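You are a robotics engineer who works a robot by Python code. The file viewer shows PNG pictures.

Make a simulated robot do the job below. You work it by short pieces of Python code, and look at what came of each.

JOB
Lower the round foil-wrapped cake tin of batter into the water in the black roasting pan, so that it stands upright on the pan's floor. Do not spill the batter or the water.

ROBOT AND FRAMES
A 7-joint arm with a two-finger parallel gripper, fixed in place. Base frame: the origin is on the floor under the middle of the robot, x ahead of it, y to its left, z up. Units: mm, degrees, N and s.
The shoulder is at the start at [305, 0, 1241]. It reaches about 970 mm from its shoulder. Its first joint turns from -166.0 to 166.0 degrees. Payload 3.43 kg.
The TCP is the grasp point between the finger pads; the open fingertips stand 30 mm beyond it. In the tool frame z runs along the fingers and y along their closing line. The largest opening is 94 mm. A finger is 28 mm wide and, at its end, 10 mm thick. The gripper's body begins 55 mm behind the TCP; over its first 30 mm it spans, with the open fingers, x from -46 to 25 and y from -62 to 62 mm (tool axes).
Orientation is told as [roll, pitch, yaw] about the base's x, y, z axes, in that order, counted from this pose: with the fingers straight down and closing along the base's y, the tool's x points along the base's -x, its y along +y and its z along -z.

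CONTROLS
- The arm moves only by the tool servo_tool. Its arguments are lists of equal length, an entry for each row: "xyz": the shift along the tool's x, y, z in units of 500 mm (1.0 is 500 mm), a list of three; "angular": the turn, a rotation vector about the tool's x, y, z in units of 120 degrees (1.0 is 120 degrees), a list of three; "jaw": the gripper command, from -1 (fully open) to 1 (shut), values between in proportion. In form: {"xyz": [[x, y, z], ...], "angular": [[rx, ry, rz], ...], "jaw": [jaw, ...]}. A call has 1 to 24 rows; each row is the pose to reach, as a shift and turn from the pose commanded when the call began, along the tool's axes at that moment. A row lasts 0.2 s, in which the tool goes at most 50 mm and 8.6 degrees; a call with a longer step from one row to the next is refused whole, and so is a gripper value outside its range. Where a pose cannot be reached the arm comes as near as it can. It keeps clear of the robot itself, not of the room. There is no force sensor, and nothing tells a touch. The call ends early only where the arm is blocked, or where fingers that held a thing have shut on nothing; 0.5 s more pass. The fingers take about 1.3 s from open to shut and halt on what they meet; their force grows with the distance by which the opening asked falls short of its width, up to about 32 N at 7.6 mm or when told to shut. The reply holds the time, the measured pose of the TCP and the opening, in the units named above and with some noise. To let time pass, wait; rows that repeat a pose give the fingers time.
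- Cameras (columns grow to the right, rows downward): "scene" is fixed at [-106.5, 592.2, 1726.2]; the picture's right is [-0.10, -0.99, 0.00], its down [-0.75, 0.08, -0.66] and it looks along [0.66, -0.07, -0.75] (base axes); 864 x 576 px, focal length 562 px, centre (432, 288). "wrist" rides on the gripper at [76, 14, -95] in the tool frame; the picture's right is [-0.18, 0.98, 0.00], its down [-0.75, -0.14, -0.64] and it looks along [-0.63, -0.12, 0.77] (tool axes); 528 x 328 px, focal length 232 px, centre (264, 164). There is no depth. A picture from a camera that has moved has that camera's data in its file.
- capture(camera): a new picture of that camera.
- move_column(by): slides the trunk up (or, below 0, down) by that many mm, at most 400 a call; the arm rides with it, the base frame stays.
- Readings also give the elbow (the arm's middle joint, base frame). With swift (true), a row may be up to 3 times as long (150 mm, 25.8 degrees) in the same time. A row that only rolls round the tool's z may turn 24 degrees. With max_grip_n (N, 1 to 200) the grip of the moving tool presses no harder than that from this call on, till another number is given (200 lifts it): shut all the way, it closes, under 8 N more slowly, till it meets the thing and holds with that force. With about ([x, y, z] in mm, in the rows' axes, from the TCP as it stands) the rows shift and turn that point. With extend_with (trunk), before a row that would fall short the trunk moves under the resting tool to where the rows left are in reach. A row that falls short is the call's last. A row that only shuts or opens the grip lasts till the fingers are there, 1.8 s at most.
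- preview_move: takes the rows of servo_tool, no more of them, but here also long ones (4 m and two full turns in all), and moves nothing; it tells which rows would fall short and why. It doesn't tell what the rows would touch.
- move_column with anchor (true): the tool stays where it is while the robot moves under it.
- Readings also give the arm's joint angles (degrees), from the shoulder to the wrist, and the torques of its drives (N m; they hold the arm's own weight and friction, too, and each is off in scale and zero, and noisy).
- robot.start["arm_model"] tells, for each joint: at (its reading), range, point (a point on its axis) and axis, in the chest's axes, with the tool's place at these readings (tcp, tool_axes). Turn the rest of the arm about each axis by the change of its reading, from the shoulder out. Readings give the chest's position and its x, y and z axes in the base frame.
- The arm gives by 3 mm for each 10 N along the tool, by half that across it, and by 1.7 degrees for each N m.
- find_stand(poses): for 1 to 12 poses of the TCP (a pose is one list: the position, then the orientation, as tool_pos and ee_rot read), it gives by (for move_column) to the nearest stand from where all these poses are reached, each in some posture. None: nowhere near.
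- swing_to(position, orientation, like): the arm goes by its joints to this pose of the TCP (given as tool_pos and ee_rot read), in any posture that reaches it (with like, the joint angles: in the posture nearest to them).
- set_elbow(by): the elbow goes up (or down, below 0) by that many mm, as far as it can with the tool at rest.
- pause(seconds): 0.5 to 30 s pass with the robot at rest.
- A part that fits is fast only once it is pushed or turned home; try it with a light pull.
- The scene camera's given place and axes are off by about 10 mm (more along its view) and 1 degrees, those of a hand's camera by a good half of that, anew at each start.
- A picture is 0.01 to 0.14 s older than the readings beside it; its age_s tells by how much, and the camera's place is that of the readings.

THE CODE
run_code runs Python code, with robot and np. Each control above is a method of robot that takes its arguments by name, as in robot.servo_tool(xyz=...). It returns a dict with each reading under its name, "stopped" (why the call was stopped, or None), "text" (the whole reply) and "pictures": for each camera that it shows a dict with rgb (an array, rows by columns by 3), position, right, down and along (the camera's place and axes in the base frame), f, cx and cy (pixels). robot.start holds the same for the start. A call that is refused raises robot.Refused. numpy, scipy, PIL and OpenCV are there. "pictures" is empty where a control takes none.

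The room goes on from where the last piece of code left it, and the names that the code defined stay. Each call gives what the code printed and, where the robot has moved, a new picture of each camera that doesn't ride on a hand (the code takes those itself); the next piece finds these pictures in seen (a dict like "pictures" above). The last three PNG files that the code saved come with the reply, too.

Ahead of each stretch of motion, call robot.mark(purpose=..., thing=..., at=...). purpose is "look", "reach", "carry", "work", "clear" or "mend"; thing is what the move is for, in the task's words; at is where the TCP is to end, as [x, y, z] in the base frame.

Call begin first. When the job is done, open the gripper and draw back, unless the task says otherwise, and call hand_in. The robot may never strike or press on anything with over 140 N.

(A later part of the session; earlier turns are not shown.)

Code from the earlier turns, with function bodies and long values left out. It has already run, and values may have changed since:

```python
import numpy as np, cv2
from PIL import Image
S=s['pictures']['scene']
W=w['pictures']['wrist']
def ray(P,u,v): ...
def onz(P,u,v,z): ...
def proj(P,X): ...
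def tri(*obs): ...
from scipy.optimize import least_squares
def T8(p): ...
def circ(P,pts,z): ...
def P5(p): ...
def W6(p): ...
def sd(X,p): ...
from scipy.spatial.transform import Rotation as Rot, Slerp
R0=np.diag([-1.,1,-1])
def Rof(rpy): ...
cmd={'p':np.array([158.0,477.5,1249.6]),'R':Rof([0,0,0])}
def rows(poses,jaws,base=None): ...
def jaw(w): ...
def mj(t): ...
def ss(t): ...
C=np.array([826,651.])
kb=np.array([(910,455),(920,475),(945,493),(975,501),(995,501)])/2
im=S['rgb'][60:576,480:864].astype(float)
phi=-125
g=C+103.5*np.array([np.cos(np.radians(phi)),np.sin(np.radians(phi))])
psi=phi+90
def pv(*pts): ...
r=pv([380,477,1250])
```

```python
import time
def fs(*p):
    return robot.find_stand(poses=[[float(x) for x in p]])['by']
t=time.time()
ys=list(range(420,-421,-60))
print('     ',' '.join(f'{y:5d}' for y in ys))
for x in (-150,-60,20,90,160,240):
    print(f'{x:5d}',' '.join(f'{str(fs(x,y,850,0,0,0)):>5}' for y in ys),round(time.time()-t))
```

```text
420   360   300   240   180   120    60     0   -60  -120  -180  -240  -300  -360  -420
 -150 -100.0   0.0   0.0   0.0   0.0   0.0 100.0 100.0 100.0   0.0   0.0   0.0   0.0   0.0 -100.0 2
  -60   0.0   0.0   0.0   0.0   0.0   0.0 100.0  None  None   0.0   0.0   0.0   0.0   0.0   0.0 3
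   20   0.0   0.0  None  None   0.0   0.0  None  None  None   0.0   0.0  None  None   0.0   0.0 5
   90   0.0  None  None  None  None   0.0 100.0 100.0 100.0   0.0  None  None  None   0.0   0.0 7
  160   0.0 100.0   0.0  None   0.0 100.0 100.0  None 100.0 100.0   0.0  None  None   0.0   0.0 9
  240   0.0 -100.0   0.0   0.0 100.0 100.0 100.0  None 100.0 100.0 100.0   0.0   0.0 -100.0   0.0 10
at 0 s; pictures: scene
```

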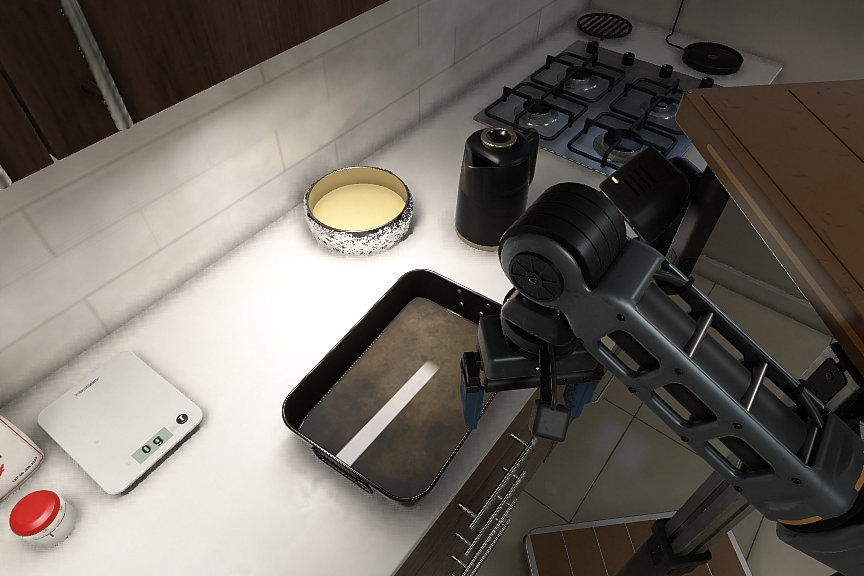

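```python
AM=robot.start['arm_model'];Q0=np.array(AM['at']);PT=np.array(AM['point']);AX=np.array(AM['axis']);AX/=np.linalg.norm(AX,axis=1)[:,None]
LIM=np.array(AM['range']);CH=np.array([306.,1.5,1240.])
def rod(a,t):
    K=np.array([[0,-a[2],a[1]],[a[2],0,-a[0]],[-a[1],a[0],0]])
    return np.eye(3)+np.sin(t)[:,None,None]*K+(1-np.cos(t))[:,None,None]*(K@K)
def fk(Q,dz=0):
    Q=np.atleast_2d(Q);n=len(Q);R=np.tile(np.eye(3),(n,1,1));t=np.tile(CH+[0,0,dz],(n,1));pts=[]
    for i in range(7):
        p=R@PT[i]+t;pts.append(p)
        R=R@rod(AX[i],np.radians(Q[:,i]-Q0[i]));t=p-R@PT[i]
    pts.append(R@np.array(AM['tcp'])+t)
    return np.stack(pts,1),R@np.array(AM['tool_axes']).T
np.set_printoptions(suppress=True,linewidth=170)
print(fk(np.zeros(7))[0].round(),fk(np.zeros(7))[1].round(2))
for q4 in(2,8,12,16,20,30,40,60,147):
    p=fk([0,0,0,q4,0,0,0])[0][0];print(q4,np.linalg.norm(p[5]-p[1]).round(1))
im=W['rgb'][0:90,0:250].astype(float)
Image.fromarray((255*(im/255)**0.55).astype('uint8')).resize((1500,540),Image.BICUBIC).save('wcol.png')
print('scan y at x=75',[(y,fs(75,y,850,0,0,0)) for y in list(range(130,200,10))+list(range(340,410,10))])
print('scan x at y=265',[(x,fs(x,265,850,0,0,0)) for x in range(-50,30,10)],[(x,fs(x,265,850,0,0,180)) for x in range(130,220,10)])
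ys=list(range(480,179,-40))
for z in(1000,1100,1250):
  for sg in (1,-1):
    print('z',z,' '.join(f'{sg*y:6d}' for y in ys))
    for x in (240,300,360,420,480,540):
        print(f'{x:6d}',' '.join(f'{str(fs(x,sg*y,z,0,0,0)):>6}' for y in ys))
```

```text
[[[ 305.    0. 1341.]
  [ 305.    0. 1241.]
  [ 305.    0. 1120.]
  [ 344.    1.  838.]
  [ 306.    1.  724.]
  [ 306.    1.  481.]
  [ 306.    1.  411.]
  [ 306.    1.  276.]]] [[[-1. -0.  0.]
  [-0.  1.  0.]
  [-0.  0. -1.]]]
2 761.2
8 763.6
12 764.0
16 763.5
20 762.0
30 754.4
40 741.0
60 697.6
147 294.0
scan y at x=75 [(130, 0.0), (140, 0.0), (150, 0.0), (160, 0.0), (170, None), (180, None), (190, None), (340, None), (350, None), (360, 0.0), (370, 0.0), (380, 0.0), (390, 0.0), (400, 0.0)]
scan x at y=265 [(-50, 0.0), (-40, 0.0), (-30, 0.0), (-20, 0.0), (-10, 0.0), (0, 0.0), (10, None), (20, None)] [(130, None), (140, None), (150, None), (160, 0.0), (170, 0.0), (180, 0.0), (190, 0.0), (200, 0.0), (210, 0.0)]
z 1000    480    440    400    360    320    280    240    200
   240   None  100.0 -300.0 -200.0   None  100.0   None   None
   300  100.0    0.0    0.0    0.0    0.0  100.0   None   None
   360    0.0    0.0    0.0    0.0   None   None   None   None
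   420    0.0    0.0    0.0    0.0    0.0  100.0   None   None
   480    0.0    0.0    0.0    0.0    0.0    0.0  100.0  100.0
   540    0.0    0.0    0.0    0.0    0.0    0.0    0.0    0.0
z 1000   -480   -440   -400   -360   -320   -280   -240   -200
   240    0.0    0.0    0.0    0.0    0.0 -100.0   None   None
   300    0.0    0.0    0.0    0.0    0.0  100.0   None   None
   360    0.0    0.0    0.0    0.0    0.0  100.0   None   None
   420    0.0    0.0    0.0    0.0    0.0    0.0  100.0   None
   480    0.0    0.0    0.0    0.0    0.0    0.0    0.0  100.0
   540    0.0    0.0    0.0    0.0    0.0    0.0    0.0    0.0
z 1100    480    440    400    360    320    280    240    200
   240 -300.0 -300.0 -200.0 -100.0   None   None   None   None
   300 -300.0  100.0    0.0 -100.0  100.0   None   None   None
   360    0.0    0.0 -100.0  100.0   None   None   None   None
   420    0.0    0.0    0.0  100.0  100.0 -300.0 -300.0 -300.0
   480    0.0    0.0    0.0    0.0  100.0  100.0 -300.0 -300.0
   540    0.0    0.0    0.0    0.0    0.0    0.0    0.0 -100.0
z 1100   -480   -440   -400   -360   -320   -280   -240   -200
   240    0.0    0.0    0.0    0.0    0.0    0.0   None   None
   300    0.0    0.0    0.0    0.0    0.0   None   None   None
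   360    0.0    0.0    0.0    0.0    0.0   None   None   None
   420    0.0    0.0    0.0    0.0    0.0    0.0 -300.0 -300.0
   480    0.0    0.0    0.0    0.0    0.0    0.0    0.0 -100.0
   540    0.0    0.0    0.0    0.0    0.0    0.0    0.0    0.0
z 1250    480    440    400    360    320    280    240    200
   240   None   None -100.0    0.0   None   None   None   None
   300 -100.0 -100.0    0.0    0.0   None   None   None   None
   360    0.0    0.0    0.0 -100.0   None   None   None   None
   420    0.0    0.0    0.0 -100.0   None   None   None   None
   480    0.0    0.0    0.0    0.0 -100.0 -100.0 -100.0 -100.0
   540    0.0    0.0    0.0    0.0    0.0    0.0    0.0    0.0
z 1250   -480   -440   -400   -360   -320   -280   -240   -200
   240    0.0    0.0    0.0    0.0  100.0   None   None   None
   300    0.0    0.0    0.0    0.0  100.0   None   None   None
   360    0.0    0.0    0.0    0.0  100.0   None   None   None
   420    0.0    0.0    0.0    0.0    0.0  100.0   None   None
   480    0.0    0.0    0.0    0.0    0.0    0.0    0.0    0.0
   540    0.0    0.0    0.0    0.0    0.0    0.0    0.0    0.0
at 0 s; pictures: scene, wcol.png
```

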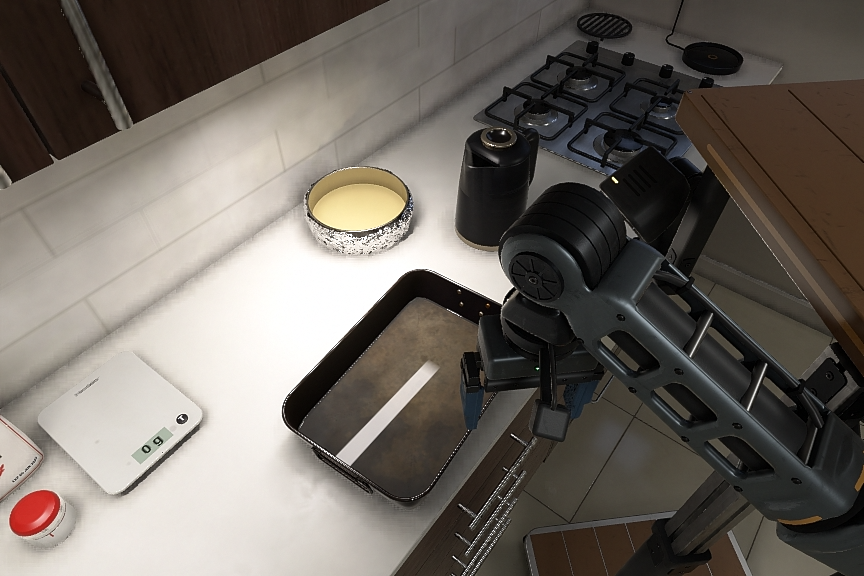

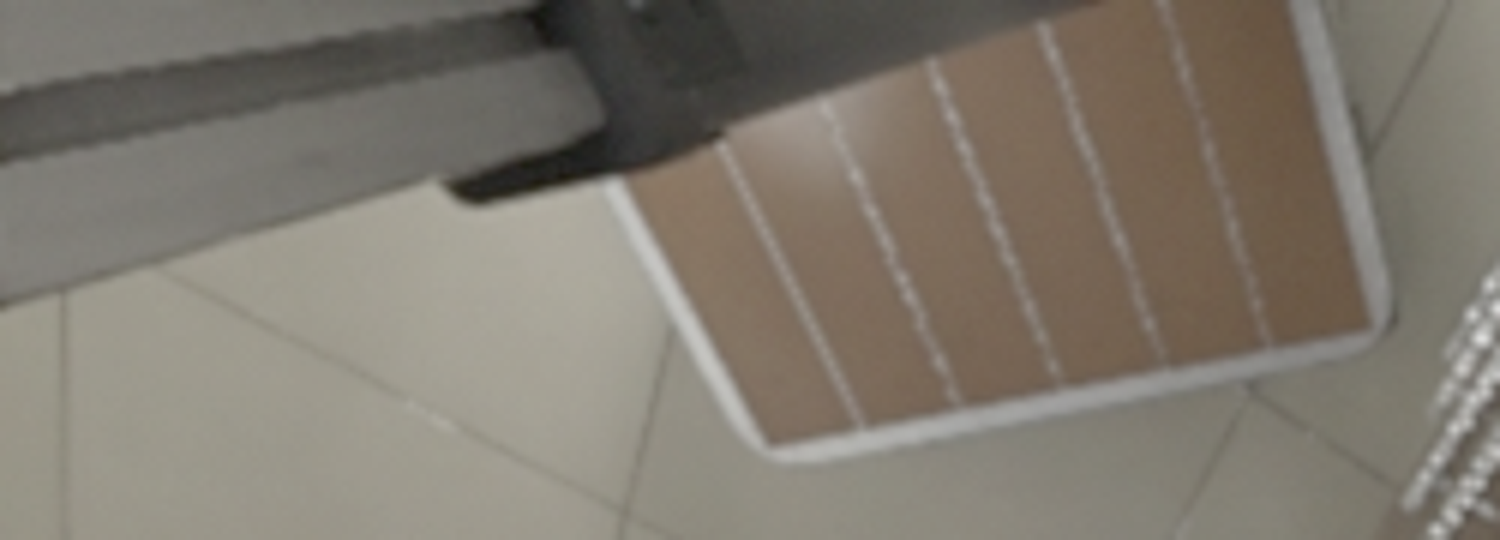

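```python
def spheres(Q,dz=0,wd=94):
    P,R=fk(Q,dz);X=[];r=[];nm=[]
    ua=(P[:,2]-P[:,1]);ua/=np.linalg.norm(ua,axis=1)[:,None]
    for d in (140,180,220,260,300,340): X.append(P[:,1]+ua*d);r.append(50);nm.append('ua')
    X.append((P[:,1]+ua*340+P[:,3])/2);r.append(55);nm.append('el')
    X.append(P[:,3]);r.append(60);nm.append('el')
    X.append((P[:,3]+P[:,4])/2);r.append(52);nm.append('el')
    for t in np.linspace(0,1,8): X.append(P[:,4]*(1-t)+P[:,5]*t);r.append(44 if t<1 else 50);nm.append('fa')
    h=wd/2
    for o,rr in [((0,0,-160),42),((0,0,-120),45),((-10,35,-75),45),((-10,-35,-75),45),((0,h+10,-40),24),((0,-h-10,-40),24),((0,h+8,-10),20),((0,-h-8,-10),20),((0,h+5,17),17),((0,-h-5,17),17),((82,14,-102),26),((50,8,-125),20)]:
        X.append(P[:,7]+R@np.array(o,float));r.append(rr);nm.append('h')
    return np.stack(X,1),np.array(r),nm,P,R
def sbox(X,c,h):
    q=np.abs(X-c)-h;return np.linalg.norm(np.maximum(q,0),axis=-1)+np.minimum(q.max(-1),0)
def scap(X,a,b,r):
    a=np.array(a,float);b=np.array(b,float);t=np.clip((X-a)@(b-a)/((b-a)@(b-a)),0,1);return np.linalg.norm(X-a-t[...,None]*(b-a),axis=-1)-r
def scyl(X,c,r,z1):
    q=np.stack([np.linalg.norm(X[...,:2]-c,axis=-1)-r,X[...,2]-z1],-1);return np.linalg.norm(np.maximum(q,0),axis=-1)+np.minimum(q.max(-1),0)
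RC=Rot.from_euler('z',-45,degrees=True).as_matrix();RP=Rot.from_euler('z',-40,degrees=True).as_matrix()
def obst(X,dz=0):
    Y=X@RC;Z=X-[0,0,dz]
    return {'colL':sbox(X,[82,260,700],[28,28,800]),'colR':sbox(X,[82,-260,700],[28,28,800]),
     'plate':sbox(Z,[190,0,1440],[180,300,45]),'base':sbox(X,[0,0,100],[380,290,150]),
     'brk':np.minimum.reduce([scap(Z,[267,295,1400],[267,295,1270],22),scap(Z,[312,260,1400],[312,260,1215],24),scap(Z,[357,224,1400],[357,224,1165],26),scap(Z,[283,358,1395],[418,277,1281],52)]),
     'counter':sbox(Y,[0,490+500,450],[2500,500,460]),'pan':sbox((X-[383,566,0])@RP,[0,0,940],[205,130,48]),
     'kettle':np.minimum(scyl(X,[777,373],90,1100),scyl(X,[777,373],45,1130)),'tin':scyl(X,[826,651],112,970),
     'hob':sbox(Y,[800,850,920],[350,290,45]),
     'cab':sbox(Y,[0,1100,1800],[2500,300,420]),'wall':1180-Y[...,1]}
def clear(Q,dz=0,wd=94):
    X,r,nm,P,R=spheres(Q,dz,wd);o=obst(X,dz)
    return {k:(round(float((v-r).min())),nm[int((v-r).min(0).argmin())]) for k,v in o.items()}
def jac(q,dz=0):
    Q=np.vstack([q,q+np.eye(7)*0.01]);P,R=fk(Q,dz)
    J=np.vstack([((P[1:,7]-P[0,7])/0.01).T,(Rot.from_matrix(R[1:]@R[0].T).as_rotvec()*300/0.01).T]);return P[0],R[0],J
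def ik(q,p,Rt,dz=0,it=8):
    q=np.array(q,float)
    for _ in range(it):
        P,R,J=jac(q,dz);e=np.r_[p-P[7],Rot.from_matrix(Rt@R.T).as_rotvec()*300]
        dq=J.T@np.linalg.solve(J@J.T+1e-2*np.eye(6),e);q=q+dq*min(1,15/(abs(dq).max()+1e-9))
    return q
print(clear(Q0))
def sim(q,pts,short=0):
    p=fk(q)[0][0,7]
    for i,t in enumerate(pts):
        t=np.array(t,float);L=np.linalg.norm(t-p)
        if i==len(pts)-1:t=p+(t-p)*(L-short)/L
        for s in np.linspace(0,1,15):q=ik(q,p+(t-p)*s,R0,it=3)
        p=t
    return q
for pts,sh in [([[380,477,1250]],182),([[158,700,1250]],188),([[158,700,1100]],211),([[158,477,1000],[500,477,1000]],265),([[158,477,800],[600,477,800]],427),([[158,350,1100]],111),([[0,477,1250]],105),([[158,477,1000],[158,200,1000]],231)]:
    q=sim(Q0,pts,sh);c=clear(q);print(pts,q.round(),c['colL'],c['plate'],c['brk'])
```

```text
{'colL': (10, 'fa'), 'colR': (256, 'ua'), 'plate': (2, 'fa'), 'base': (954, 'ua'), 'brk': (61, 'h'), 'counter': (307, 'h'), 'pan': (232, 'h'), 'kettle': (524, 'h'), 'tin': (608, 'h'), 'hob': (556, 'ua'), 'cab': (279, 'h'), 'wall': (654, 'h')}
[[380, 477, 1250]] [-149.   96.   63.  103. -103. -114.   41.] (-5, 'el') (6, 'fa') (35, 'h')
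[[158, 700, 1250]] [-148.   96.   65.   95.  -99. -115.   51.] (1, 'el') (14, 'fa') (82, 'h')
[[158, 700, 1100]] [-148.   94.   67.   94.  -96. -113.   52.] (1, 'el') (37, 'el') (105, 'h')
[[158, 477, 1000], [500, 477, 1000]] [-150.   75.   84.  114.  -78. -102.   39.] (-16, 'el') (141, 'ua') (115, 'fa')
[[158, 477, 800], [600, 477, 800]] [-158.   62.   99.  100.  -60.  -87.   55.] (-24, 'fa') (171, 'ua') (167, 'ua')
[[158, 350, 1100]] [-160.   89.   66.  116. -100. -113.   42.] (-13, 'fa') (24, 'fa') (38, 'fa')
[[0, 477, 1250]] [-156.   95.   63.   98.  -99. -116.   55.] (23, 'fa') (-3, 'fa') (103, 'h')
[[158, 477, 1000], [158, 200, 1000]] [-163.   74.   84.  119.  -79. -102.   46.] (-20, 'fa') (142, 'ua') (114, 'fa')
at 0 s; pictures: none, as the robot has not moved
```

```python
from scipy.optimize import minimize
GP=np.array([660,540,1130.]);GR=Rof([0,0,-15])
MARG={'colL':28,'colR':35,'plate':28,'base':80,'brk':20,'counter':50,'pan':55,'kettle':55,'tin':55,'hob':60,'cab':40,'wall':50}
N=24;TS=np.linspace(0,1,N)
def resid(x,n,GRr):
    qs=np.vstack([Q0,x.reshape(n,7)]);res=[]
    Q=np.concatenate([qs[i]+TS[:,None]*(qs[i+1]-qs[i]) for i in range(n)])
    X,r,nm,P,R=spheres(Q);o=obst(X)
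    for k,v in o.items():
        m=np.full(len(Q),float(MARG[k]))
        if k=='colL':m[:N]=np.minimum(m[:N],9+TS*80)
        if k=='plate':m[:N]=np.minimum(m[:N],1+TS*200)
        res.append(np.sqrt((np.maximum(0,m[:,None]-(v-r))**2).sum(1))*2)
    for i in range(n):
        T=P[i*N:(i+1)*N,7]
        res.append(np.maximum(0,scap(T,T[0],T[-1],0)-175));res.append(np.maximum(0,min(T[0,2],T[-1,2])-30-T[:,2]))
        res.append((qs[i+1]-qs[i])*np.array([1,1,1,1,.7,.7,.5])*0.12)
    res.append(np.maximum(0,-170-(X[...,0]-r).min(1))*0.5)
    res.append((P[-1,7]-GP)*0.5);res.append(Rot.from_matrix(GRr@R[-1].T).as_rotvec()*np.array([300,300,100]))
    res.append(np.maximum(0,qs[1:]-(LIM[:,1]-6)).ravel()*8);res.append(np.maximum(0,(LIM[:,0]+6)-qs[1:]).ravel()*8)
    return np.concatenate(res)
rng=np.random.default_rng(0)
goals=[]
for _ in range(150):
    q=ik(rng.uniform(LIM[:,0],LIM[:,1]),GP,GR,it=40);q=(q+180)%360-180
    if np.linalg.norm(fk(q)[0][0,7]-GP)<1 and (q>LIM[:,0]).all() and (q<LIM[:,1]).all():
        c=clear(q)
        if all(c[k][0]>MARG[k] for k in c):goals.append(q)
for q in goals:print(q.round(),fk(q)[0][0,3].round())
t=time.time();resid(np.r_[Q0+1,goals[0]],2,GR);print(time.time()-t)
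sols2=[]
t=time.time()
while time.time()-t<50:
    g_=goals[rng.integers(len(goals))]
    q1=np.array([-158,60,130,60,-60,-40,50])+rng.normal(0,[3,20,15,25,50,40,30])
    r=least_squares(resid,np.r_[q1,g_],args=(2,GR),diff_step=None,max_nfev=60);sols2.append((r.cost,r.x))
sols2.sort(key=lambda s:s[0])
for c,x in sols2[:6]:print(round(c),x.reshape(-1,7).round().tolist())
print(len(sols2))
```

```text
Traceback (most recent call last):
  File "code10", line 31, in <module>
    t=time.time();resid(np.r_[Q0+1,goals[0]],2,GR);print(time.time()-t)
                                   ~~~~~^^^
IndexError: list index out of range
at 0 s; pictures: none, as the robot has not moved
```

```python
GP=np.array([660,540,1110.])
cands=[]
for _ in range(150):
    q=ik(rng.uniform(LIM[:,0],LIM[:,1]),GP,GR,it=40);q=(q+180)%360-180
    if np.linalg.norm(fk(q)[0][0,7]-GP)<1 and (q>LIM[:,0]).all() and (q<LIM[:,1]).all():
        c=clear(q);cands.append(q);print(q.round(),fk(q)[0][0,3].round(),{k:c[k] for k in c if c[k][0]<MARG[k]})
```

```text
[-21.  96. -87.  75. -85.  94. -68.] [ 664.  182. 1285.] {'cab': (15, 'fa')}
[ -31.  122. -131.   75.  -44.   66.  -81.] [ 595.  207. 1433.] {'cab': (-9, 'fa')}
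[ -26.  115. -117.   75.  -57.   73.  -75.] [ 625.  192. 1397.] {'cab': (-2, 'fa')}
[ -88.   80.   64.   75.  107.  112. -147.] [ 354.  399. 1191.] {'brk': (-57, 'ua'), 'cab': (15, 'fa')}
[ -28.  119. -124.   75.  129.  -70.  102.] [ 611.  199. 1417.] {'cab': (-7, 'fa')}
[ -90.  111.  110.   75. -116.  -77.   36.] [ 344.  380. 1376.] {'plate': (-16, 'ua'), 'brk': (-93, 'el'), 'cab': (8, 'fa')}
[ -23.  108. -104.   75.  111.  -81.  109.] [ 648.  183. 1355.] {'cab': (9, 'fa')}
[ -85.  119.  125.   75. -130.  -69.   42.] [ 368.  358. 1419.] {'plate': (-55, 'ua'), 'brk': (-58, 'ua'), 'cab': (-2, 'fa')}
[-21.  96. -88.  75.  96. -94. 112.] [ 664.  182. 1287.] {'cab': (15, 'fa')}
[ -87.  116.  119.   75.   55.   72. -140.] [ 358.  367. 1404.] {'plate': (-45, 'ua'), 'brk': (-68, 'el'), 'cab': (2, 'fa')}
[ -91.  107.  103.   75. -110.  -82.   34.] [ 336.  389. 1350.] {'plate': (10, 'ua'), 'brk': (-79, 'el'), 'cab': (13, 'fa')}
[ -25.  114. -114.   75.  -60.   75.  -74.] [ 631.  189. 1388.] {'cab': (0, 'fa')}
[ -26.   79.  -61.   75. -110.  114.  -71.] [ 647.  207. 1180.] {'cab': (15, 'fa')}
[ -84.  121.  129.   75.   47.   67. -136.] [ 375.  352. 1427.] {'plate': (-60, 'ua'), 'brk': (-52, 'ua'), 'cab': (-4, 'fa')}
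[-92.  96.  88.  75. -96. -94.  32.] [ 330.  401. 1288.] {'brk': (-58, 'ua'), 'cab': (15, 'fa')}
[ -82.  122.  131.   75. -136.  -66.   45.] [ 381.  348. 1434.] {'plate': (-65, 'ua'), 'brk': (-52, 'ua'), 'cab': (-5, 'fa')}
[ -23.   87.  -74.   75.   83. -104.  112.] [ 662.  191. 1231.] {'cab': (15, 'fa')}
[ -87.   78.   60.   75.  -69. -115.   34.] [ 361.  396. 1178.] {'brk': (-45, 'ua'), 'cab': (15, 'fa')}
[-22. 103. -98.  75. 105. -86. 110.] [ 656.  181. 1329.] {'cab': (15, 'fa')}
[ -26.   80.  -63.   75. -108.  113.  -70.] [ 650.  204. 1188.] {'cab': (15, 'fa')}
[ -24.  111. -110.   75.  -64.   77.  -73.] [ 638.  187. 1375.] {'cab': (3, 'fa')}
[-21.  97. -88.  75. -84.  93. -68.] [ 664.  182. 1290.] {'cab': (15, 'fa')}
[ -90.  110.  108.   75. -114.  -79.   36.] [ 341.  383. 1368.] {'plate': (-8, 'ua'), 'brk': (-92, 'el'), 'cab': (9, 'fa')}
[-22.  92. -81.  75.  89. -99. 112.] [ 665.  185. 1260.] {'cab': (15, 'fa')}
[-92.  93.  82.  75. -91. -98.  31.] [ 332.  403. 1264.] {'brk': (-59, 'ua'), 'cab': (15, 'fa')}
[ -92.  104.   98.   75. -106.  -86.   33.] [ 332.  394. 1332.] {'brk': (-62, 'el'), 'cab': (15, 'fa')}
[ 153.  -78.  120.   75.   69. -115.  109.] [ 646.  209. 1177.] {'cab': (15, 'fa')}
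[-92.  99.  91.  75. -99. -91.  32.] [ 330.  400. 1302.] {'brk': (-57, 'ua'), 'cab': (15, 'fa')}
[ -27.  118. -122.   75.  -53.   71.  -77.] [ 615.  197. 1411.] {'cab': (-5, 'fa')}
[ -23.  109. -107.   75.  114.  -79.  108.] [ 643.  185. 1365.] {'cab': (6, 'fa')}
[ -92.  102.   96.   75.   77.   87. -147.] [ 331.  396. 1322.] {'brk': (-58, 'ua'), 'cab': (15, 'fa')}
[ -81.  123.  135.   75.   41.   65. -133.] [ 388.  342. 1441.] {'plate': (-70, 'ua'), 'brk': (-56, 'ua'), 'cab': (-6, 'fa')}
[ -25.  114. -116.   75.  -59.   74.  -75.] [ 628.  191. 1393.] {'cab': (-1, 'fa')}
[ -91.   89.   78.   75.  -86. -102.   31.] [ 335.  404. 1245.] {'brk': (-62, 'ua'), 'cab': (15, 'fa')}
[ -92.  103.   98.   75. -105.  -86.   33.] [ 332.  394. 1329.] {'brk': (-60, 'el'), 'cab': (15, 'fa')}
[ -23.  111. -109.   75.  115.  -78.  107.] [ 640.  186. 1372.] {'cab': (4, 'fa')}
at 0 s; pictures: none, as the robot has not moved
```

```python
GP=np.array([660,540,1095.]);MARG['cab']=22
goals=[q for q in cands if fk(q)[0][0,3,0]>600]
sols2=[]
t=time.time()
while time.time()-t<50:
    g_=goals[rng.integers(len(goals))]
    q1=np.array([-158,60,130,60,-60,-40,50])+rng.normal(0,[3,20,15,25,50,40,30])
    r=least_squares(resid,np.r_[q1,g_],args=(2,GR),max_nfev=60);sols2.append((r.cost,r.x))
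sols2.sort(key=lambda s:s[0])
for c,x in sols2[:8]:print(round(c),x.reshape(-1,7).round().tolist())
print(len(sols2))
```

```text
141141 [[-158.0, 40.0, 28.0, 89.0, 13.0, 46.0, 166.0], [21.0, 77.0, -57.0, 107.0, -95.0, 111.0, -78.0]]
141638 [[-159.0, 39.0, 26.0, 90.0, 19.0, 44.0, 166.0], [13.0, 77.0, -55.0, 105.0, -96.0, 111.0, -72.0]]
142606 [[-159.0, 29.0, 20.0, 97.0, 12.0, 39.0, 166.0], [11.0, 84.0, -60.0, 102.0, -92.0, 110.0, -69.0]]
143442 [[-155.0, 22.0, -3.0, 91.0, -70.0, -104.0, 166.0], [-27.0, 77.0, -58.0, 96.0, 77.0, -113.0, 145.0]]
144470 [[-161.0, 39.0, 32.0, 86.0, -5.0, 42.0, -138.0], [-3.0, 73.0, -63.0, 109.0, -97.0, 110.0, -59.0]]
145334 [[-159.0, 21.0, 7.0, 81.0, -161.0, -111.0, 166.0], [-28.0, 76.0, -57.0, 101.0, 63.0, -111.0, 129.0]]
145438 [[-162.0, 39.0, 35.0, 88.0, -13.0, 42.0, 113.0], [0.0, 73.0, -65.0, 114.0, -97.0, 110.0, -67.0]]
145491 [[-154.0, 25.0, 2.0, 86.0, -72.0, -102.0, -146.0], [-23.0, 76.0, -58.0, 97.0, 77.0, -114.0, 125.0]]
31
at 0 s; pictures: none, as the robot has not moved
```

```python
sols3=[]
t=time.time()
while time.time()-t<80:
    g_=goals[rng.integers(len(goals))]
    q1=np.array([-158,60,130,60,-60,-40,50])+rng.normal(0,[3,20,15,25,50,40,30])
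    q2=np.array([-30,25,0,80,0,0,50])+rng.normal(0,[40,20,50,25,50,40,30]);q2[4:]=(q1[4:]+g_[4:])/2
    r=least_squares(resid,np.r_[q1,q2,g_],args=(3,GR),max_nfev=60);sols3.append((r.cost,r.x))
sols3.sort(key=lambda s:s[0])
for c,x in sols3[:8]:print(round(c),x.reshape(-1,7).round().tolist())
print(len(sols3))
```

```text
2529 [[-161.0, -24.0, -28.0, 112.0, -56.0, -109.0, -52.0], [43.0, -40.0, 27.0, 142.0, 99.0, -109.0, 97.0], [-13.0, 116.0, -108.0, 95.0, 115.0, -70.0, 115.0]]
86284 [[-159.0, 7.0, -17.0, 85.0, -139.0, -109.0, 65.0], [42.0, 123.0, -47.0, 130.0, -120.0, -14.0, -115.0], [-14.0, 119.0, -112.0, 107.0, -68.0, 61.0, -58.0]]
90648 [[-163.0, 13.0, -4.0, 83.0, -148.0, -109.0, -153.0], [38.0, 113.0, -66.0, 137.0, -81.0, -23.0, 166.0], [-28.0, 120.0, -128.0, 83.0, -51.0, 63.0, -69.0]]
100710 [[-166.0, 47.0, 35.0, 94.0, -153.0, -97.0, 162.0], [21.0, -22.0, -68.0, 156.0, -71.0, -34.0, -47.0], [8.0, 116.0, -94.0, 124.0, 107.0, -66.0, 121.0]]
105687 [[-172.0, 98.0, 170.0, 109.0, -45.0, -23.0, 142.0], [-161.0, 16.0, 149.0, 147.0, 119.0, 111.0, 166.0], [30.0, 79.0, -52.0, 141.0, -66.0, 112.0, -38.0]]
112576 [[-151.0, -74.0, 67.0, 153.0, -107.0, 63.0, -94.0], [25.0, 24.0, 1.0, 141.0, -35.0, 104.0, -157.0], [-20.0, 91.0, -82.0, 80.0, -91.0, 97.0, -64.0]]
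121409 [[-161.0, -18.0, -19.0, 104.0, -123.0, -40.0, 158.0], [16.0, -2.0, -62.0, 146.0, -101.0, 73.0, 161.0], [14.0, 119.0, -85.0, 125.0, -66.0, 70.0, -58.0]]
135662 [[-158.0, -0.0, -17.0, 99.0, -105.0, -83.0, 139.0], [18.0, 4.0, -56.0, 147.0, -110.0, 55.0, 162.0], [12.0, 74.0, -72.0, 129.0, -98.0, 107.0, -68.0]]
29
at 0 s; pictures: none, as the robot has not moved
```

```python
def show(x,det=True):
    qs=np.vstack([Q0,np.reshape(x,(-1,7))]);tot=0
    for i in range(len(qs)-1):
        Q=qs[i]+np.linspace(0,1,81)[:,None]*(qs[i+1]-qs[i]);P,R=fk(Q);T=P[:,7];L=np.linalg.norm(np.diff(T,axis=0),axis=1).sum();tot+=L
        c=clear(Q[8:] if i==0 else Q)
        print(' seg',i,qs[i+1].round(),'len',round(L),'dev',scap(T,T[0],T[-1],0).max().round(),'sink',(min(T[0,2],T[-1,2])-T[:,2].min()).round(),{k:v for k,v in c.items() if v[0]<80})
        if det:
            for j in range(10,81,10):print('    el',P[j,3].round(),'wr',P[j,5].round(),'tcp',T[j].round(),'z',R[j,:,2].round(2))
    print(' total',round(tot))
show(sols3[0][1])
t=time.time();b=sols3[0][1].reshape(3,7)
while time.time()-t<80:
    g_=goals[rng.integers(len(goals))].copy()
    if g_[0]>0: continue
    m=rng.integers(3)
    q1=np.array([-158,rng.uniform(-25,50),rng.uniform(-25,25),rng.uniform(70,120),0,0,0.])
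    if m==0:q2=b[1]+rng.normal(0,15,7)
    elif m==1:q2=np.array([rng.uniform(20,100),rng.uniform(50,100),-75,rng.uniform(100,140),0,0,0])
    else:q2=np.array([rng.uniform(-160,-70),rng.uniform(-75,-20),rng.uniform(0,120),rng.uniform(100,140),0,0,0])
    q1[4:]=Q0[4:]*.67+g_[4:]*.33+rng.normal(0,30,3);q2[4:]=Q0[4:]*.3+g_[4:]*.7+rng.normal(0,30,3)
    r=least_squares(resid,np.r_[q1,q2,g_],args=(3,GR),max_nfev=60);sols3.append((r.cost,r.x))
sols3.sort(key=lambda s:s[0])
for c,x in sols3[:10]:print(round(c),x.reshape(-1,7).round().tolist())
```

```text
seg 0 [-161.  -24.  -28.  112.  -56. -109.  -52.] len 842 dev 183.0 sink 0.0 {'colL': (20, 'el'), 'colR': (74, 'fa'), 'plate': (40, 'fa')}
    el [ -40.  208. 1198.] wr [  89.  456. 1424.] tcp [ 140.  484. 1227.] z [ 0.25  0.14 -0.96]
    el [ -26.  187. 1101.] wr [  12.  424. 1369.] tcp [ 104.  482. 1195.] z [ 0.45  0.28 -0.85]
    el [  10.  156. 1012.] wr [ -58.  375. 1288.] tcp [  58.  465. 1145.] z [ 0.56  0.44 -0.7 ]
    el [ 67. 117. 936.] wr [-107.  309. 1185.] tcp [  12.  430. 1070.] z [ 0.58  0.59 -0.56]
    el [141.  73. 878.] wr [-123.  223. 1071.] tcp [-17. 369. 973.] z [ 0.51  0.71 -0.48]
    el [230.  26. 844.] wr [-97. 120. 961.] tcp [-15. 282. 864.] z [ 0.4   0.79 -0.47]
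    el [326. -19. 837.] wr [-31.   8. 873.] tcp [ 30. 168. 761.] z [ 0.3   0.78 -0.55]
    el [424. -60. 859.] wr [  69. -108.  823.] tcp [120.  35. 685.] z [ 0.25  0.7  -0.67]
 seg 1 [  43.  -40.   27.  142.   99. -109.   97.] len 589 dev 179.0 sink 36.0 {'colL': (27, 'el'), 'colR': (59, 'el'), 'counter': (48, 'fa')}
    el [ 397. -110.  863.] wr [ 73.  41. 832.] tcp [169.  93. 659.] z [ 0.47  0.25 -0.85]
    el [ 349. -149.  867.] wr [155. 153. 842.] tcp [217. 121. 649.] z [ 0.3  -0.16 -0.94]
    el [ 283. -165.  872.] wr [279. 194. 855.] tcp [259. 138. 659.] z [-0.1  -0.27 -0.96]
    el [ 212. -152.  878.] wr [396. 156. 871.] tcp [308. 148. 686.] z [-0.43 -0.04 -0.9 ]
    el [ 147. -108.  885.] wr [465.  60. 889.] tcp [366. 140. 729.] z [-0.48  0.39 -0.78]
    el [103. -35. 892.] wr [462. -53. 911.] tcp [419. 102. 784.] z [-0.21  0.76 -0.62]
    el [ 94.  55. 900.] wr [ 394. -139.  935.] tcp [443.  40. 849.] z [ 0.24  0.87 -0.42]
    el [125. 146. 909.] wr [ 291. -168.  963.] tcp [428. -21. 919.] z [ 0.67  0.71 -0.21]
 seg 2 [ -13.  116. -108.   95.  115.  -70.  115.] len 830 dev 176.0 sink 0.0 {'colL': (27, 'el'), 'plate': (58, 'ua'), 'counter': (46, 'el'), 'pan': (65, 'h'), 'kettle': (54, 'h'), 'hob': (55, 'fa'), 'cab': (21, 'fa')}
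    el [218.  56. 850.] wr [ 459. -181.  971.] tcp [555.  -0. 971.] z [0.47 0.88 0.  ]
    el [337. -12. 838.] wr [ 614. -128. 1035.] tcp [ 639.   75. 1049.] z [0.12 0.99 0.07]
    el [463. -47. 871.] wr [ 714.  -14. 1125.] tcp [ 662.  184. 1120.] z [-0.26  0.97 -0.02]
    el [575. -47. 944.] wr [ 742.  131. 1208.] tcp [ 632.  297. 1158.] z [-0.53  0.81 -0.24]
    el [ 659.  -18. 1045.] wr [ 712.  267. 1257.] tcp [ 581.  385. 1153.] z [-0.64  0.57 -0.51]
    el [ 701.   29. 1164.] wr [ 664.  370. 1272.] tcp [ 549.  437. 1117.] z [-0.56  0.33 -0.76]
    el [ 699.   79. 1289.] wr [ 633.  433. 1279.] tcp [ 566.  461. 1087.] z [-0.33  0.14 -0.93]
    el [ 654.  118. 1410.] wr [ 631.  463. 1314.] tcp [ 633.  471. 1109.] z [ 0.01  0.04 -1.  ]
 total 2261
2529 [[-161.0, -24.0, -28.0, 112.0, -56.0, -109.0, -52.0], [43.0, -40.0, 27.0, 142.0, 99.0, -109.0, 97.0], [-13.0, 116.0, -108.0, 95.0, 115.0, -70.0, 115.0]]
2529 [[-161.0, -24.0, -28.0, 112.0, -56.0, -109.0, -52.0], [43.0, -40.0, 27.0, 142.0, 99.0, -109.0, 97.0], [-13.0, 116.0, -108.0, 95.0, 115.0, -70.0, 115.0]]
2529 [[-161.0, -24.0, -28.0, 112.0, -56.0, -109.0, -52.0], [43.0, -40.0, 27.0, 142.0, 99.0, -109.0, 97.0], [-13.0, 116.0, -108.0, 95.0, 115.0, -70.0, 115.0]]
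2529 [[-161.0, -24.0, -28.0, 112.0, -56.0, -109.0, -52.0], [43.0, -40.0, 27.0, 142.0, 99.0, -109.0, 97.0], [-13.0, 116.0, -108.0, 95.0, 115.0, -70.0, 115.0]]
2561 [[-161.0, -24.0, -28.0, 112.0, -55.0, -109.0, 159.0], [43.0, -40.0, 28.0, 142.0, 101.0, -110.0, 80.0], [-12.0, 116.0, -107.0, 96.0, 115.0, -70.0, 116.0]]
10187 [[-161.0, -24.0, -35.0, 122.0, -80.0, -110.0, -60.0], [28.0, -45.0, -42.0, 145.0, -159.0, -72.0, -42.0], [12.0, 118.0, -89.0, 123.0, -70.0, 71.0, -56.0]]
17104 [[-167.0, -25.0, -21.0, 143.0, -52.0, 19.0, -153.0], [32.0, -46.0, -9.0, 147.0, -24.0, 113.0, -166.0], [3.0, 110.0, -91.0, 111.0, -74.0, 78.0, -57.0]]
25397 [[-163.0, -40.0, -40.0, 130.0, -69.0, -92.0, 166.0], [-87.0, -69.0, 48.0, 146.0, -159.0, -43.0, -4.0], [24.0, 44.0, -69.0, 143.0, -118.0, 113.0, -69.0]]
26254 [[-162.0, -39.0, -44.0, 139.0, -76.0, -47.0, -50.0], [-134.0, -79.0, 78.0, 143.0, -45.0, 66.0, -10.0], [35.0, 44.0, -73.0, 143.0, -112.0, 115.0, -71.0]]
26782 [[-158.0, -15.0, -42.0, 124.0, -77.0, -100.0, 31.0], [-145.0, -78.0, 42.0, 145.0, -132.0, -40.0, -86.0], [38.0, 48.0, -76.0, 145.0, -116.0, 112.0, -85.0]]
at 0 s; pictures: none, as the robot has not moved
```

```python
for az in (51,0):
    print(az,[(rr,fs(305+rr*np.cos(np.radians(az)),rr*np.sin(np.radians(az)),958,0,0,-35)) for rr in (660,680,700,710,720,730,740,750)])
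def resid2(x,n,dz,M,dev=170):
    qs=np.vstack([Q0,x.reshape(n,7)]);res=[]
    Q=np.concatenate([qs[i]+TS[:,None]*(qs[i+1]-qs[i]) for i in range(n)])
    X,r,nm,P,R=spheres(Q,dz);o=obst(X,dz)
    for k,v in o.items():
        m=np.full(len(Q),float(M[k]))
        if k=='colL':m[:N]=np.minimum(m[:N],9+TS*80)
        if k=='plate':m[:N]=np.minimum(m[:N],1+TS*200)
        res.append(np.sqrt((np.maximum(0,m[:,None]-(v-r))**2).sum(1))*2)
    for i in range(n):
        T=P[i*N:(i+1)*N,7]
        res.append(2*np.maximum(0,scap(T,T[0],T[-1],0)-dev));res.append(2*np.maximum(0,min(T[0,2],T[-1,2])-30-T[:,2]))
        res.append((qs[i+1]-qs[i])*np.array([1,1,1,1,.7,.7,.7])*0.12*np.sqrt(n/3))
    res.append([np.linalg.norm(np.diff(P[:,7],axis=0),axis=1).sum()*0.03])
    res.append(np.maximum(0,-170-(X[...,0]-r).min(1))*0.5)
    res.append((P[-1,7]-GP)*0.2);res.append(Rot.from_matrix(GR@R[-1].T).as_rotvec()*np.array([200,200,100]))
    res.append(np.maximum(0,qs[1:]-(LIM[:,1]-7)).ravel()*12);res.append(np.maximum(0,(LIM[:,0]+7)-qs[1:]).ravel()*12)
    return np.concatenate(res)
def show(x,det=True,dz=0):
    qs=np.vstack([Q0,np.reshape(x,(-1,7))]);tot=0
    for i in range(len(qs)-1):
        Q=qs[i]+np.linspace(0,1,81)[:,None]*(qs[i+1]-qs[i]);P,R=fk(Q,dz);T=P[:,7];L=np.linalg.norm(np.diff(T,axis=0),axis=1).sum();tot+=L
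        c=clear(Q[8:] if i==0 else Q,dz)
        print(' seg',i,qs[i+1].round(),T[-1].round(),'len',round(L),'dev',scap(T,T[0],T[-1],0).max().round(),'sink',(min(T[0,2],T[-1,2])-T[:,2].min()).round(),{k:v for k,v in c.items() if v[0]<80})
        if det:
            for j in range(10,81,10):print('    el',P[j,3].round(),'wr',P[j,5].round(),'tcp',T[j].round(),'z',R[j,:,2].round(2))
    print(' total',round(tot),'joint sum',np.abs(np.diff(qs,axis=0)).sum().round(),'max sum',np.abs(np.diff(qs,axis=0)).max(1).sum().round())
M2=dict(MARG,counter=55,pan=60,kettle=70,hob=70)
b=sols3[0][1].reshape(3,7);out={}
for dz in(0,60):
    r=least_squares(resid2,b.ravel(),args=(3,dz,M2),max_nfev=80);out[3,dz]=r;print(3,dz,round(r.cost));show(r.x,False,dz)
    best=None
    for ini in [np.vstack([b[0],b[1],(b[1]+b[2])/2,b[2]]),np.vstack([b[0],(b[0]+b[1])/2,b[1],b[2]]),np.vstack([(b[0]+Q0)/2,b]),
                np.array([[-155,-20,-10,125,-50,-105,40],[-30,-20,-10,138,0,-108,70],[10,40,-50,135,50,-108,100],[-20,95,-85,85,95,-95,110]])]:
        r=least_squares(resid2,ini.ravel().astype(float),args=(4,dz,M2),max_nfev=60)
        if best is None or r.cost<best.cost:best=r
    out[4,dz]=best;print(4,dz,round(best.cost));show(best.x,False,dz)
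```

```text
51 [(660, 0.0), (680, 0.0), (700, 0.0), (710, 0.0), (720, 0.0), (730, None), (740, None), (750, None)]
0 [(660, 0.0), (680, 0.0), (700, 0.0), (710, 0.0), (720, 0.0), (730, None), (740, None), (750, None)]
3 0 4095
 seg 0 [-159.  -18.  -28.  122.  -42. -108.  -22.] [ 46.  27. 730.] len 814 dev 174.0 sink 0.0 {'colL': (18, 'el'), 'plate': (36, 'fa')}
 seg 1 [  35.  -45.    8.  140.  116. -108.   33.] [429.  92. 987.] len 632 dev 170.0 sink 34.0 {'colL': (25, 'fa'), 'colR': (55, 'el'), 'counter': (55, 'h')}
 seg 2 [  2. 104. -84. 114. 104. -88. 127.] [ 599.  373. 1143.] len 454 dev 88.0 sink 0.0 {'colL': (28, 'el'), 'brk': (44, 'h'), 'counter': (52, 'fa'), 'kettle': (70, 'h'), 'hob': (71, 'fa'), 'cab': (71, 'fa')}
 total 1900 joint sum 1284.0 max sum 457.0
4 0 2962
 seg 0 [-157.   -8.  -35.  123.  -70. -108.    7.] [-22.  88. 857.] len 651 dev 120.0 sink 0.0 {'colL': (17, 'fa'), 'plate': (28, 'fa'), 'brk': (72, 'h')}
 seg 1 [-102.  -34.   -1.  140.   30. -108.   30.] [175. 120. 767.] len 278 dev 65.0 sink 30.0 {'colL': (27, 'h')}
 seg 2 [  41.  -40.    8.  140.  118. -108.   47.] [453.  64. 996.] len 444 dev 106.0 sink 0.0 {'colL': (28, 'el'), 'colR': (37, 'el'), 'counter': (55, 'h')}
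 seg 3 [ -1. 101. -84. 109. 102. -92. 125.] [ 607.  397. 1139.] len 474 dev 95.0 sink 0.0 {'colL': (28, 'el'), 'brk': (68, 'h'), 'counter': (53, 'fa'), 'kettle': (69, 'h'), 'hob': (68, 'fa'), 'cab': (49, 'fa')}
 total 1847 joint sum 1240.0 max sum 487.0
3 60 3390
 seg 0 [-159.  -18.  -29.  121.  -42. -108.  -40.] [ 40.  29. 791.] len 814 dev 174.0 sink 0.0 {'colL': (19, 'fa'), 'plate': (35, 'fa')}
 seg 1 [  18.  -45.    2.  141.   99. -108.   55.] [ 400.  164. 1003.] len 542 dev 124.0 sink 33.0 {'colL': (25, 'h'), 'colR': (46, 'el'), 'counter': (65, 'h')}
 seg 2 [ -4.  88. -84. 109.  89. -96. 128.] [ 604.  413. 1125.] len 396 dev 43.0 sink 0.0 {'brk': (79, 'h'), 'counter': (53, 'el'), 'pan': (72, 'h'), 'kettle': (70, 'h'), 'hob': (78, 'el'), 'cab': (48, 'fa')}
 total 1752 joint sum 1241.0 max sum 422.0
4 60 2277
 seg 0 [-157.  -11.  -38.  123.  -72. -108.  -11.] [ -9.  65. 911.] len 671 dev 126.0 sink 0.0 {'colL': (17, 'fa'), 'plate': (28, 'fa'), 'brk': (71, 'h')}
 seg 1 [ -74.  -37.  -11.  140.   24. -108.   37.] [186. 144. 824.] len 280 dev 55.0 sink 30.0 {'colL': (27, 'h'), 'colR': (72, 'el')}
 seg 2 [  23.  -25.  -24.  140.   98. -108.   79.] [ 456.  231. 1076.] len 446 dev 98.0 sink 0.0 {'colL': (27, 'h'), 'colR': (45, 'el'), 'counter': (55, 'h'), 'pan': (59, 'h')}
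 seg 3 [ -7.  84. -82. 105.  86. -98. 127.] [ 604.  434. 1113.] len 272 dev 35.0 sink 0.0 {'counter': (53, 'fa'), 'pan': (60, 'h'), 'kettle': (70, 'h'), 'hob': (78, 'el'), 'cab': (42, 'fa')}
 total 1669 joint sum 1167.0 max sum 408.0
at 0 s; pictures: scene
```

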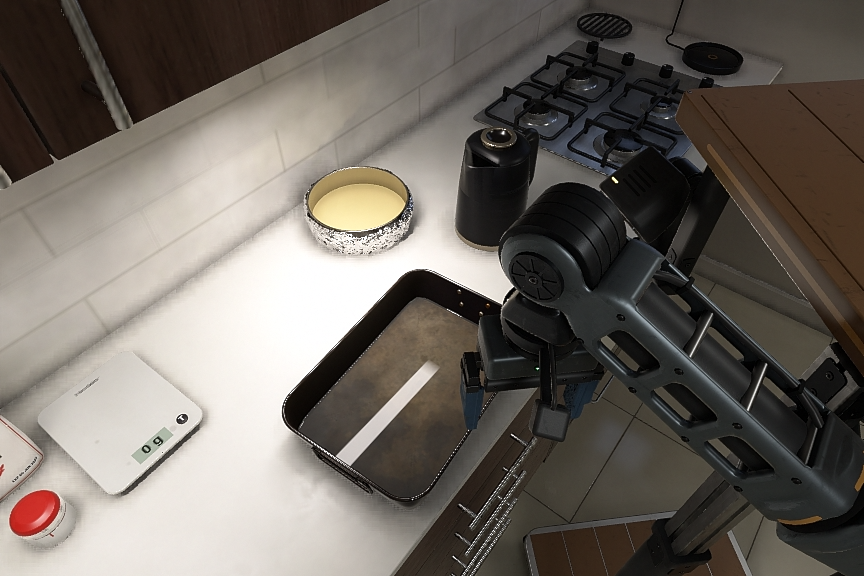

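```python
b=out[3,0].x.reshape(3,7).copy()
for j7 in (-22,20,50,80,110,150):
    ini=b.copy();ini[0,6]=j7;ini[1,6]=(j7+127)/2
    r=least_squares(resid2,ini.ravel(),args=(3,0,M2),max_nfev=80);print(j7,round(r.cost));show(r.x,False);out['j',j7]=r
```

```text
-22 4095
 seg 0 [-159.  -18.  -28.  122.  -42. -108.  -22.] [ 46.  28. 730.] len 814 dev 174.0 sink 0.0 {'colL': (18, 'el'), 'plate': (36, 'fa')}
 seg 1 [  35.  -45.    8.  140.  116. -108.   33.] [429.  92. 987.] len 632 dev 170.0 sink 34.0 {'colL': (25, 'fa'), 'colR': (55, 'el'), 'counter': (55, 'h')}
 seg 2 [  2. 104. -84. 114. 104. -88. 127.] [ 599.  373. 1143.] len 454 dev 88.0 sink 0.0 {'colL': (28, 'el'), 'brk': (44, 'h'), 'counter': (52, 'fa'), 'kettle': (70, 'h'), 'hob': (71, 'fa'), 'cab': (71, 'fa')}
 total 1900 joint sum 1284.0 max sum 457.0
20 4095
 seg 0 [-159.  -18.  -28.  122.  -42. -108.  -22.] [ 46.  28. 730.] len 814 dev 174.0 sink 0.0 {'colL': (18, 'el'), 'plate': (36, 'fa')}
 seg 1 [  35.  -45.    8.  140.  116. -108.   33.] [429.  92. 987.] len 632 dev 170.0 sink 34.0 {'colL': (25, 'fa'), 'colR': (55, 'el'), 'counter': (55, 'h')}
 seg 2 [  2. 104. -84. 114. 104. -88. 127.] [ 599.  373. 1143.] len 454 dev 88.0 sink 0.0 {'colL': (28, 'el'), 'brk': (44, 'h'), 'counter': (52, 'fa'), 'kettle': (70, 'h'), 'hob': (71, 'fa'), 'cab': (71, 'fa')}
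 total 1900 joint sum 1284.0 max sum 457.0
50 4095
 seg 0 [-159.  -18.  -28.  122.  -42. -108.  -22.] [ 46.  28. 730.] len 814 dev 174.0 sink 0.0 {'colL': (18, 'el'), 'plate': (36, 'fa')}
 seg 1 [  35.  -45.    8.  140.  116. -108.   33.] [429.  92. 987.] len 632 dev 170.0 sink 34.0 {'colL': (25, 'fa'), 'colR': (55, 'el'), 'counter': (55, 'h')}
 seg 2 [  2. 104. -84. 114. 104. -88. 127.] [ 599.  373. 1143.] len 454 dev 88.0 sink 0.0 {'colL': (28, 'el'), 'brk': (44, 'h'), 'counter': (52, 'fa'), 'kettle': (70, 'h'), 'hob': (71, 'fa'), 'cab': (71, 'fa')}
 total 1900 joint sum 1284.0 max sum 457.0
80 4095
 seg 0 [-159.  -18.  -28.  122.  -42. -108.  -22.] [ 46.  28. 730.] len 814 dev 174.0 sink 0.0 {'colL': (18, 'el'), 'plate': (36, 'fa')}
 seg 1 [  35.  -45.    8.  140.  116. -108.   33.] [429.  92. 987.] len 632 dev 170.0 sink 34.0 {'colL': (25, 'fa'), 'colR': (55, 'el'), 'counter': (55, 'h')}
 seg 2 [  2. 104. -84. 114. 104. -88. 127.] [ 599.  373. 1143.] len 454 dev 88.0 sink 0.0 {'colL': (28, 'el'), 'brk': (44, 'h'), 'counter': (52, 'fa'), 'kettle': (70, 'h'), 'hob': (71, 'fa'), 'cab': (71, 'fa')}
 total 1900 joint sum 1284.0 max sum 457.0
110 4303
 seg 0 [-159.  -19.  -26.  120.  -42. -108.  106.] [ 57.  38. 715.] len 818 dev 175.0 sink 0.0 {'colL': (17, 'el'), 'plate': (37, 'fa')}
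 seg 1 [  34.  -48.   15.  141.  106. -108.  103.] [412.  79. 938.] len 554 dev 145.0 sink 34.0 {'colL': (25, 'h'), 'colR': (40, 'el'), 'counter': (54, 'h')}
 seg 2 [  3. 105. -84. 113. 105. -89. 126.] [ 603.  373. 1151.] len 524 dev 111.0 sink 0.0 {'colL': (28, 'el'), 'brk': (63, 'h'), 'counter': (52, 'el'), 'kettle': (70, 'h'), 'hob': (68, 'h'), 'cab': (67, 'fa')}
 total 1896 joint sum 1141.0 max sum 460.0
150 4303
 seg 0 [-159.  -19.  -26.  120.  -42. -108.  106.] [ 57.  38. 715.] len 818 dev 175.0 sink 0.0 {'colL': (17, 'el'), 'plate': (37, 'fa')}
 seg 1 [  34.  -48.   15.  141.  106. -108.  103.] [412.  79. 938.] len 554 dev 145.0 sink 34.0 {'colL': (25, 'h'), 'colR': (40, 'el'), 'counter': (54, 'h')}
 seg 2 [  3. 105. -84. 113. 105. -89. 126.] [ 603.  373. 1151.] len 524 dev 111.0 sink 0.0 {'colL': (28, 'el'), 'brk': (63, 'h'), 'counter': (52, 'el'), 'kettle': (70, 'h'), 'hob': (68, 'h'), 'cab': (67, 'fa')}
 total 1896 joint sum 1141.0 max sum 460.0
at 0 s; pictures: none, as the robot has not moved
```

```python
plan=out['j',110].x.reshape(3,7).copy()
def pose_of(q,dz=0):
    P,R=fk(q,dz);return P[0,7],Rot.from_matrix(R[0]@R0.T).as_euler('xyz',degrees=True)
def swing(q,dz=0):
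    p,e=pose_of(q,dz)
    robot.mark(purpose='reach',thing='cake tin',at=p.round(1).tolist())
    r=robot.swing_to(position=p.tolist(),orientation=e.tolist(),like=[float(a) for a in q])
    cmd['p']=p;cmd['R']=Rof(e);print('asked',p.round(1),e.round(1),np.round(q,1));print(r['text']);return r
r=swing(plan[0])
W1=robot.capture(camera='wrist')['pictures']['wrist'];Image.fromarray(W1['rgb']).resize((1056,656),Image.LANCZOS).save('w1.png')
```

```text
asked [ 57.5  37.6 715.3] [  6.5 -32.2  65.6] [-159.1  -18.9  -26.3  119.7  -41.9 -108.3  105.7]
clock: 6.3
tool_pos: [57.6, 37.6, 715.2]
ee_rot: [6.6, -32.3, 65.5]
width: 94.3
joint angles: [-151.0, -20.4, -31.8, 119.7, -44.5, -106.2, 103.1]
joint torques: [1.28, 1.17, -1.81, 8.29, -0.79, -0.05, 0.1]
elbow: [391.3, -68.8, 849.8]
trunk travel left (down, up): [-356.0, 134.0]
chest position: [306.5, -0.9, 1240.5]
chest axes: [[1.0, 0.0, -0.0009], [0.0, 1.0, -0.0001], [0.0009, 0.0001, 1.0]]
at 6 s; pictures: scene, w1.png
```

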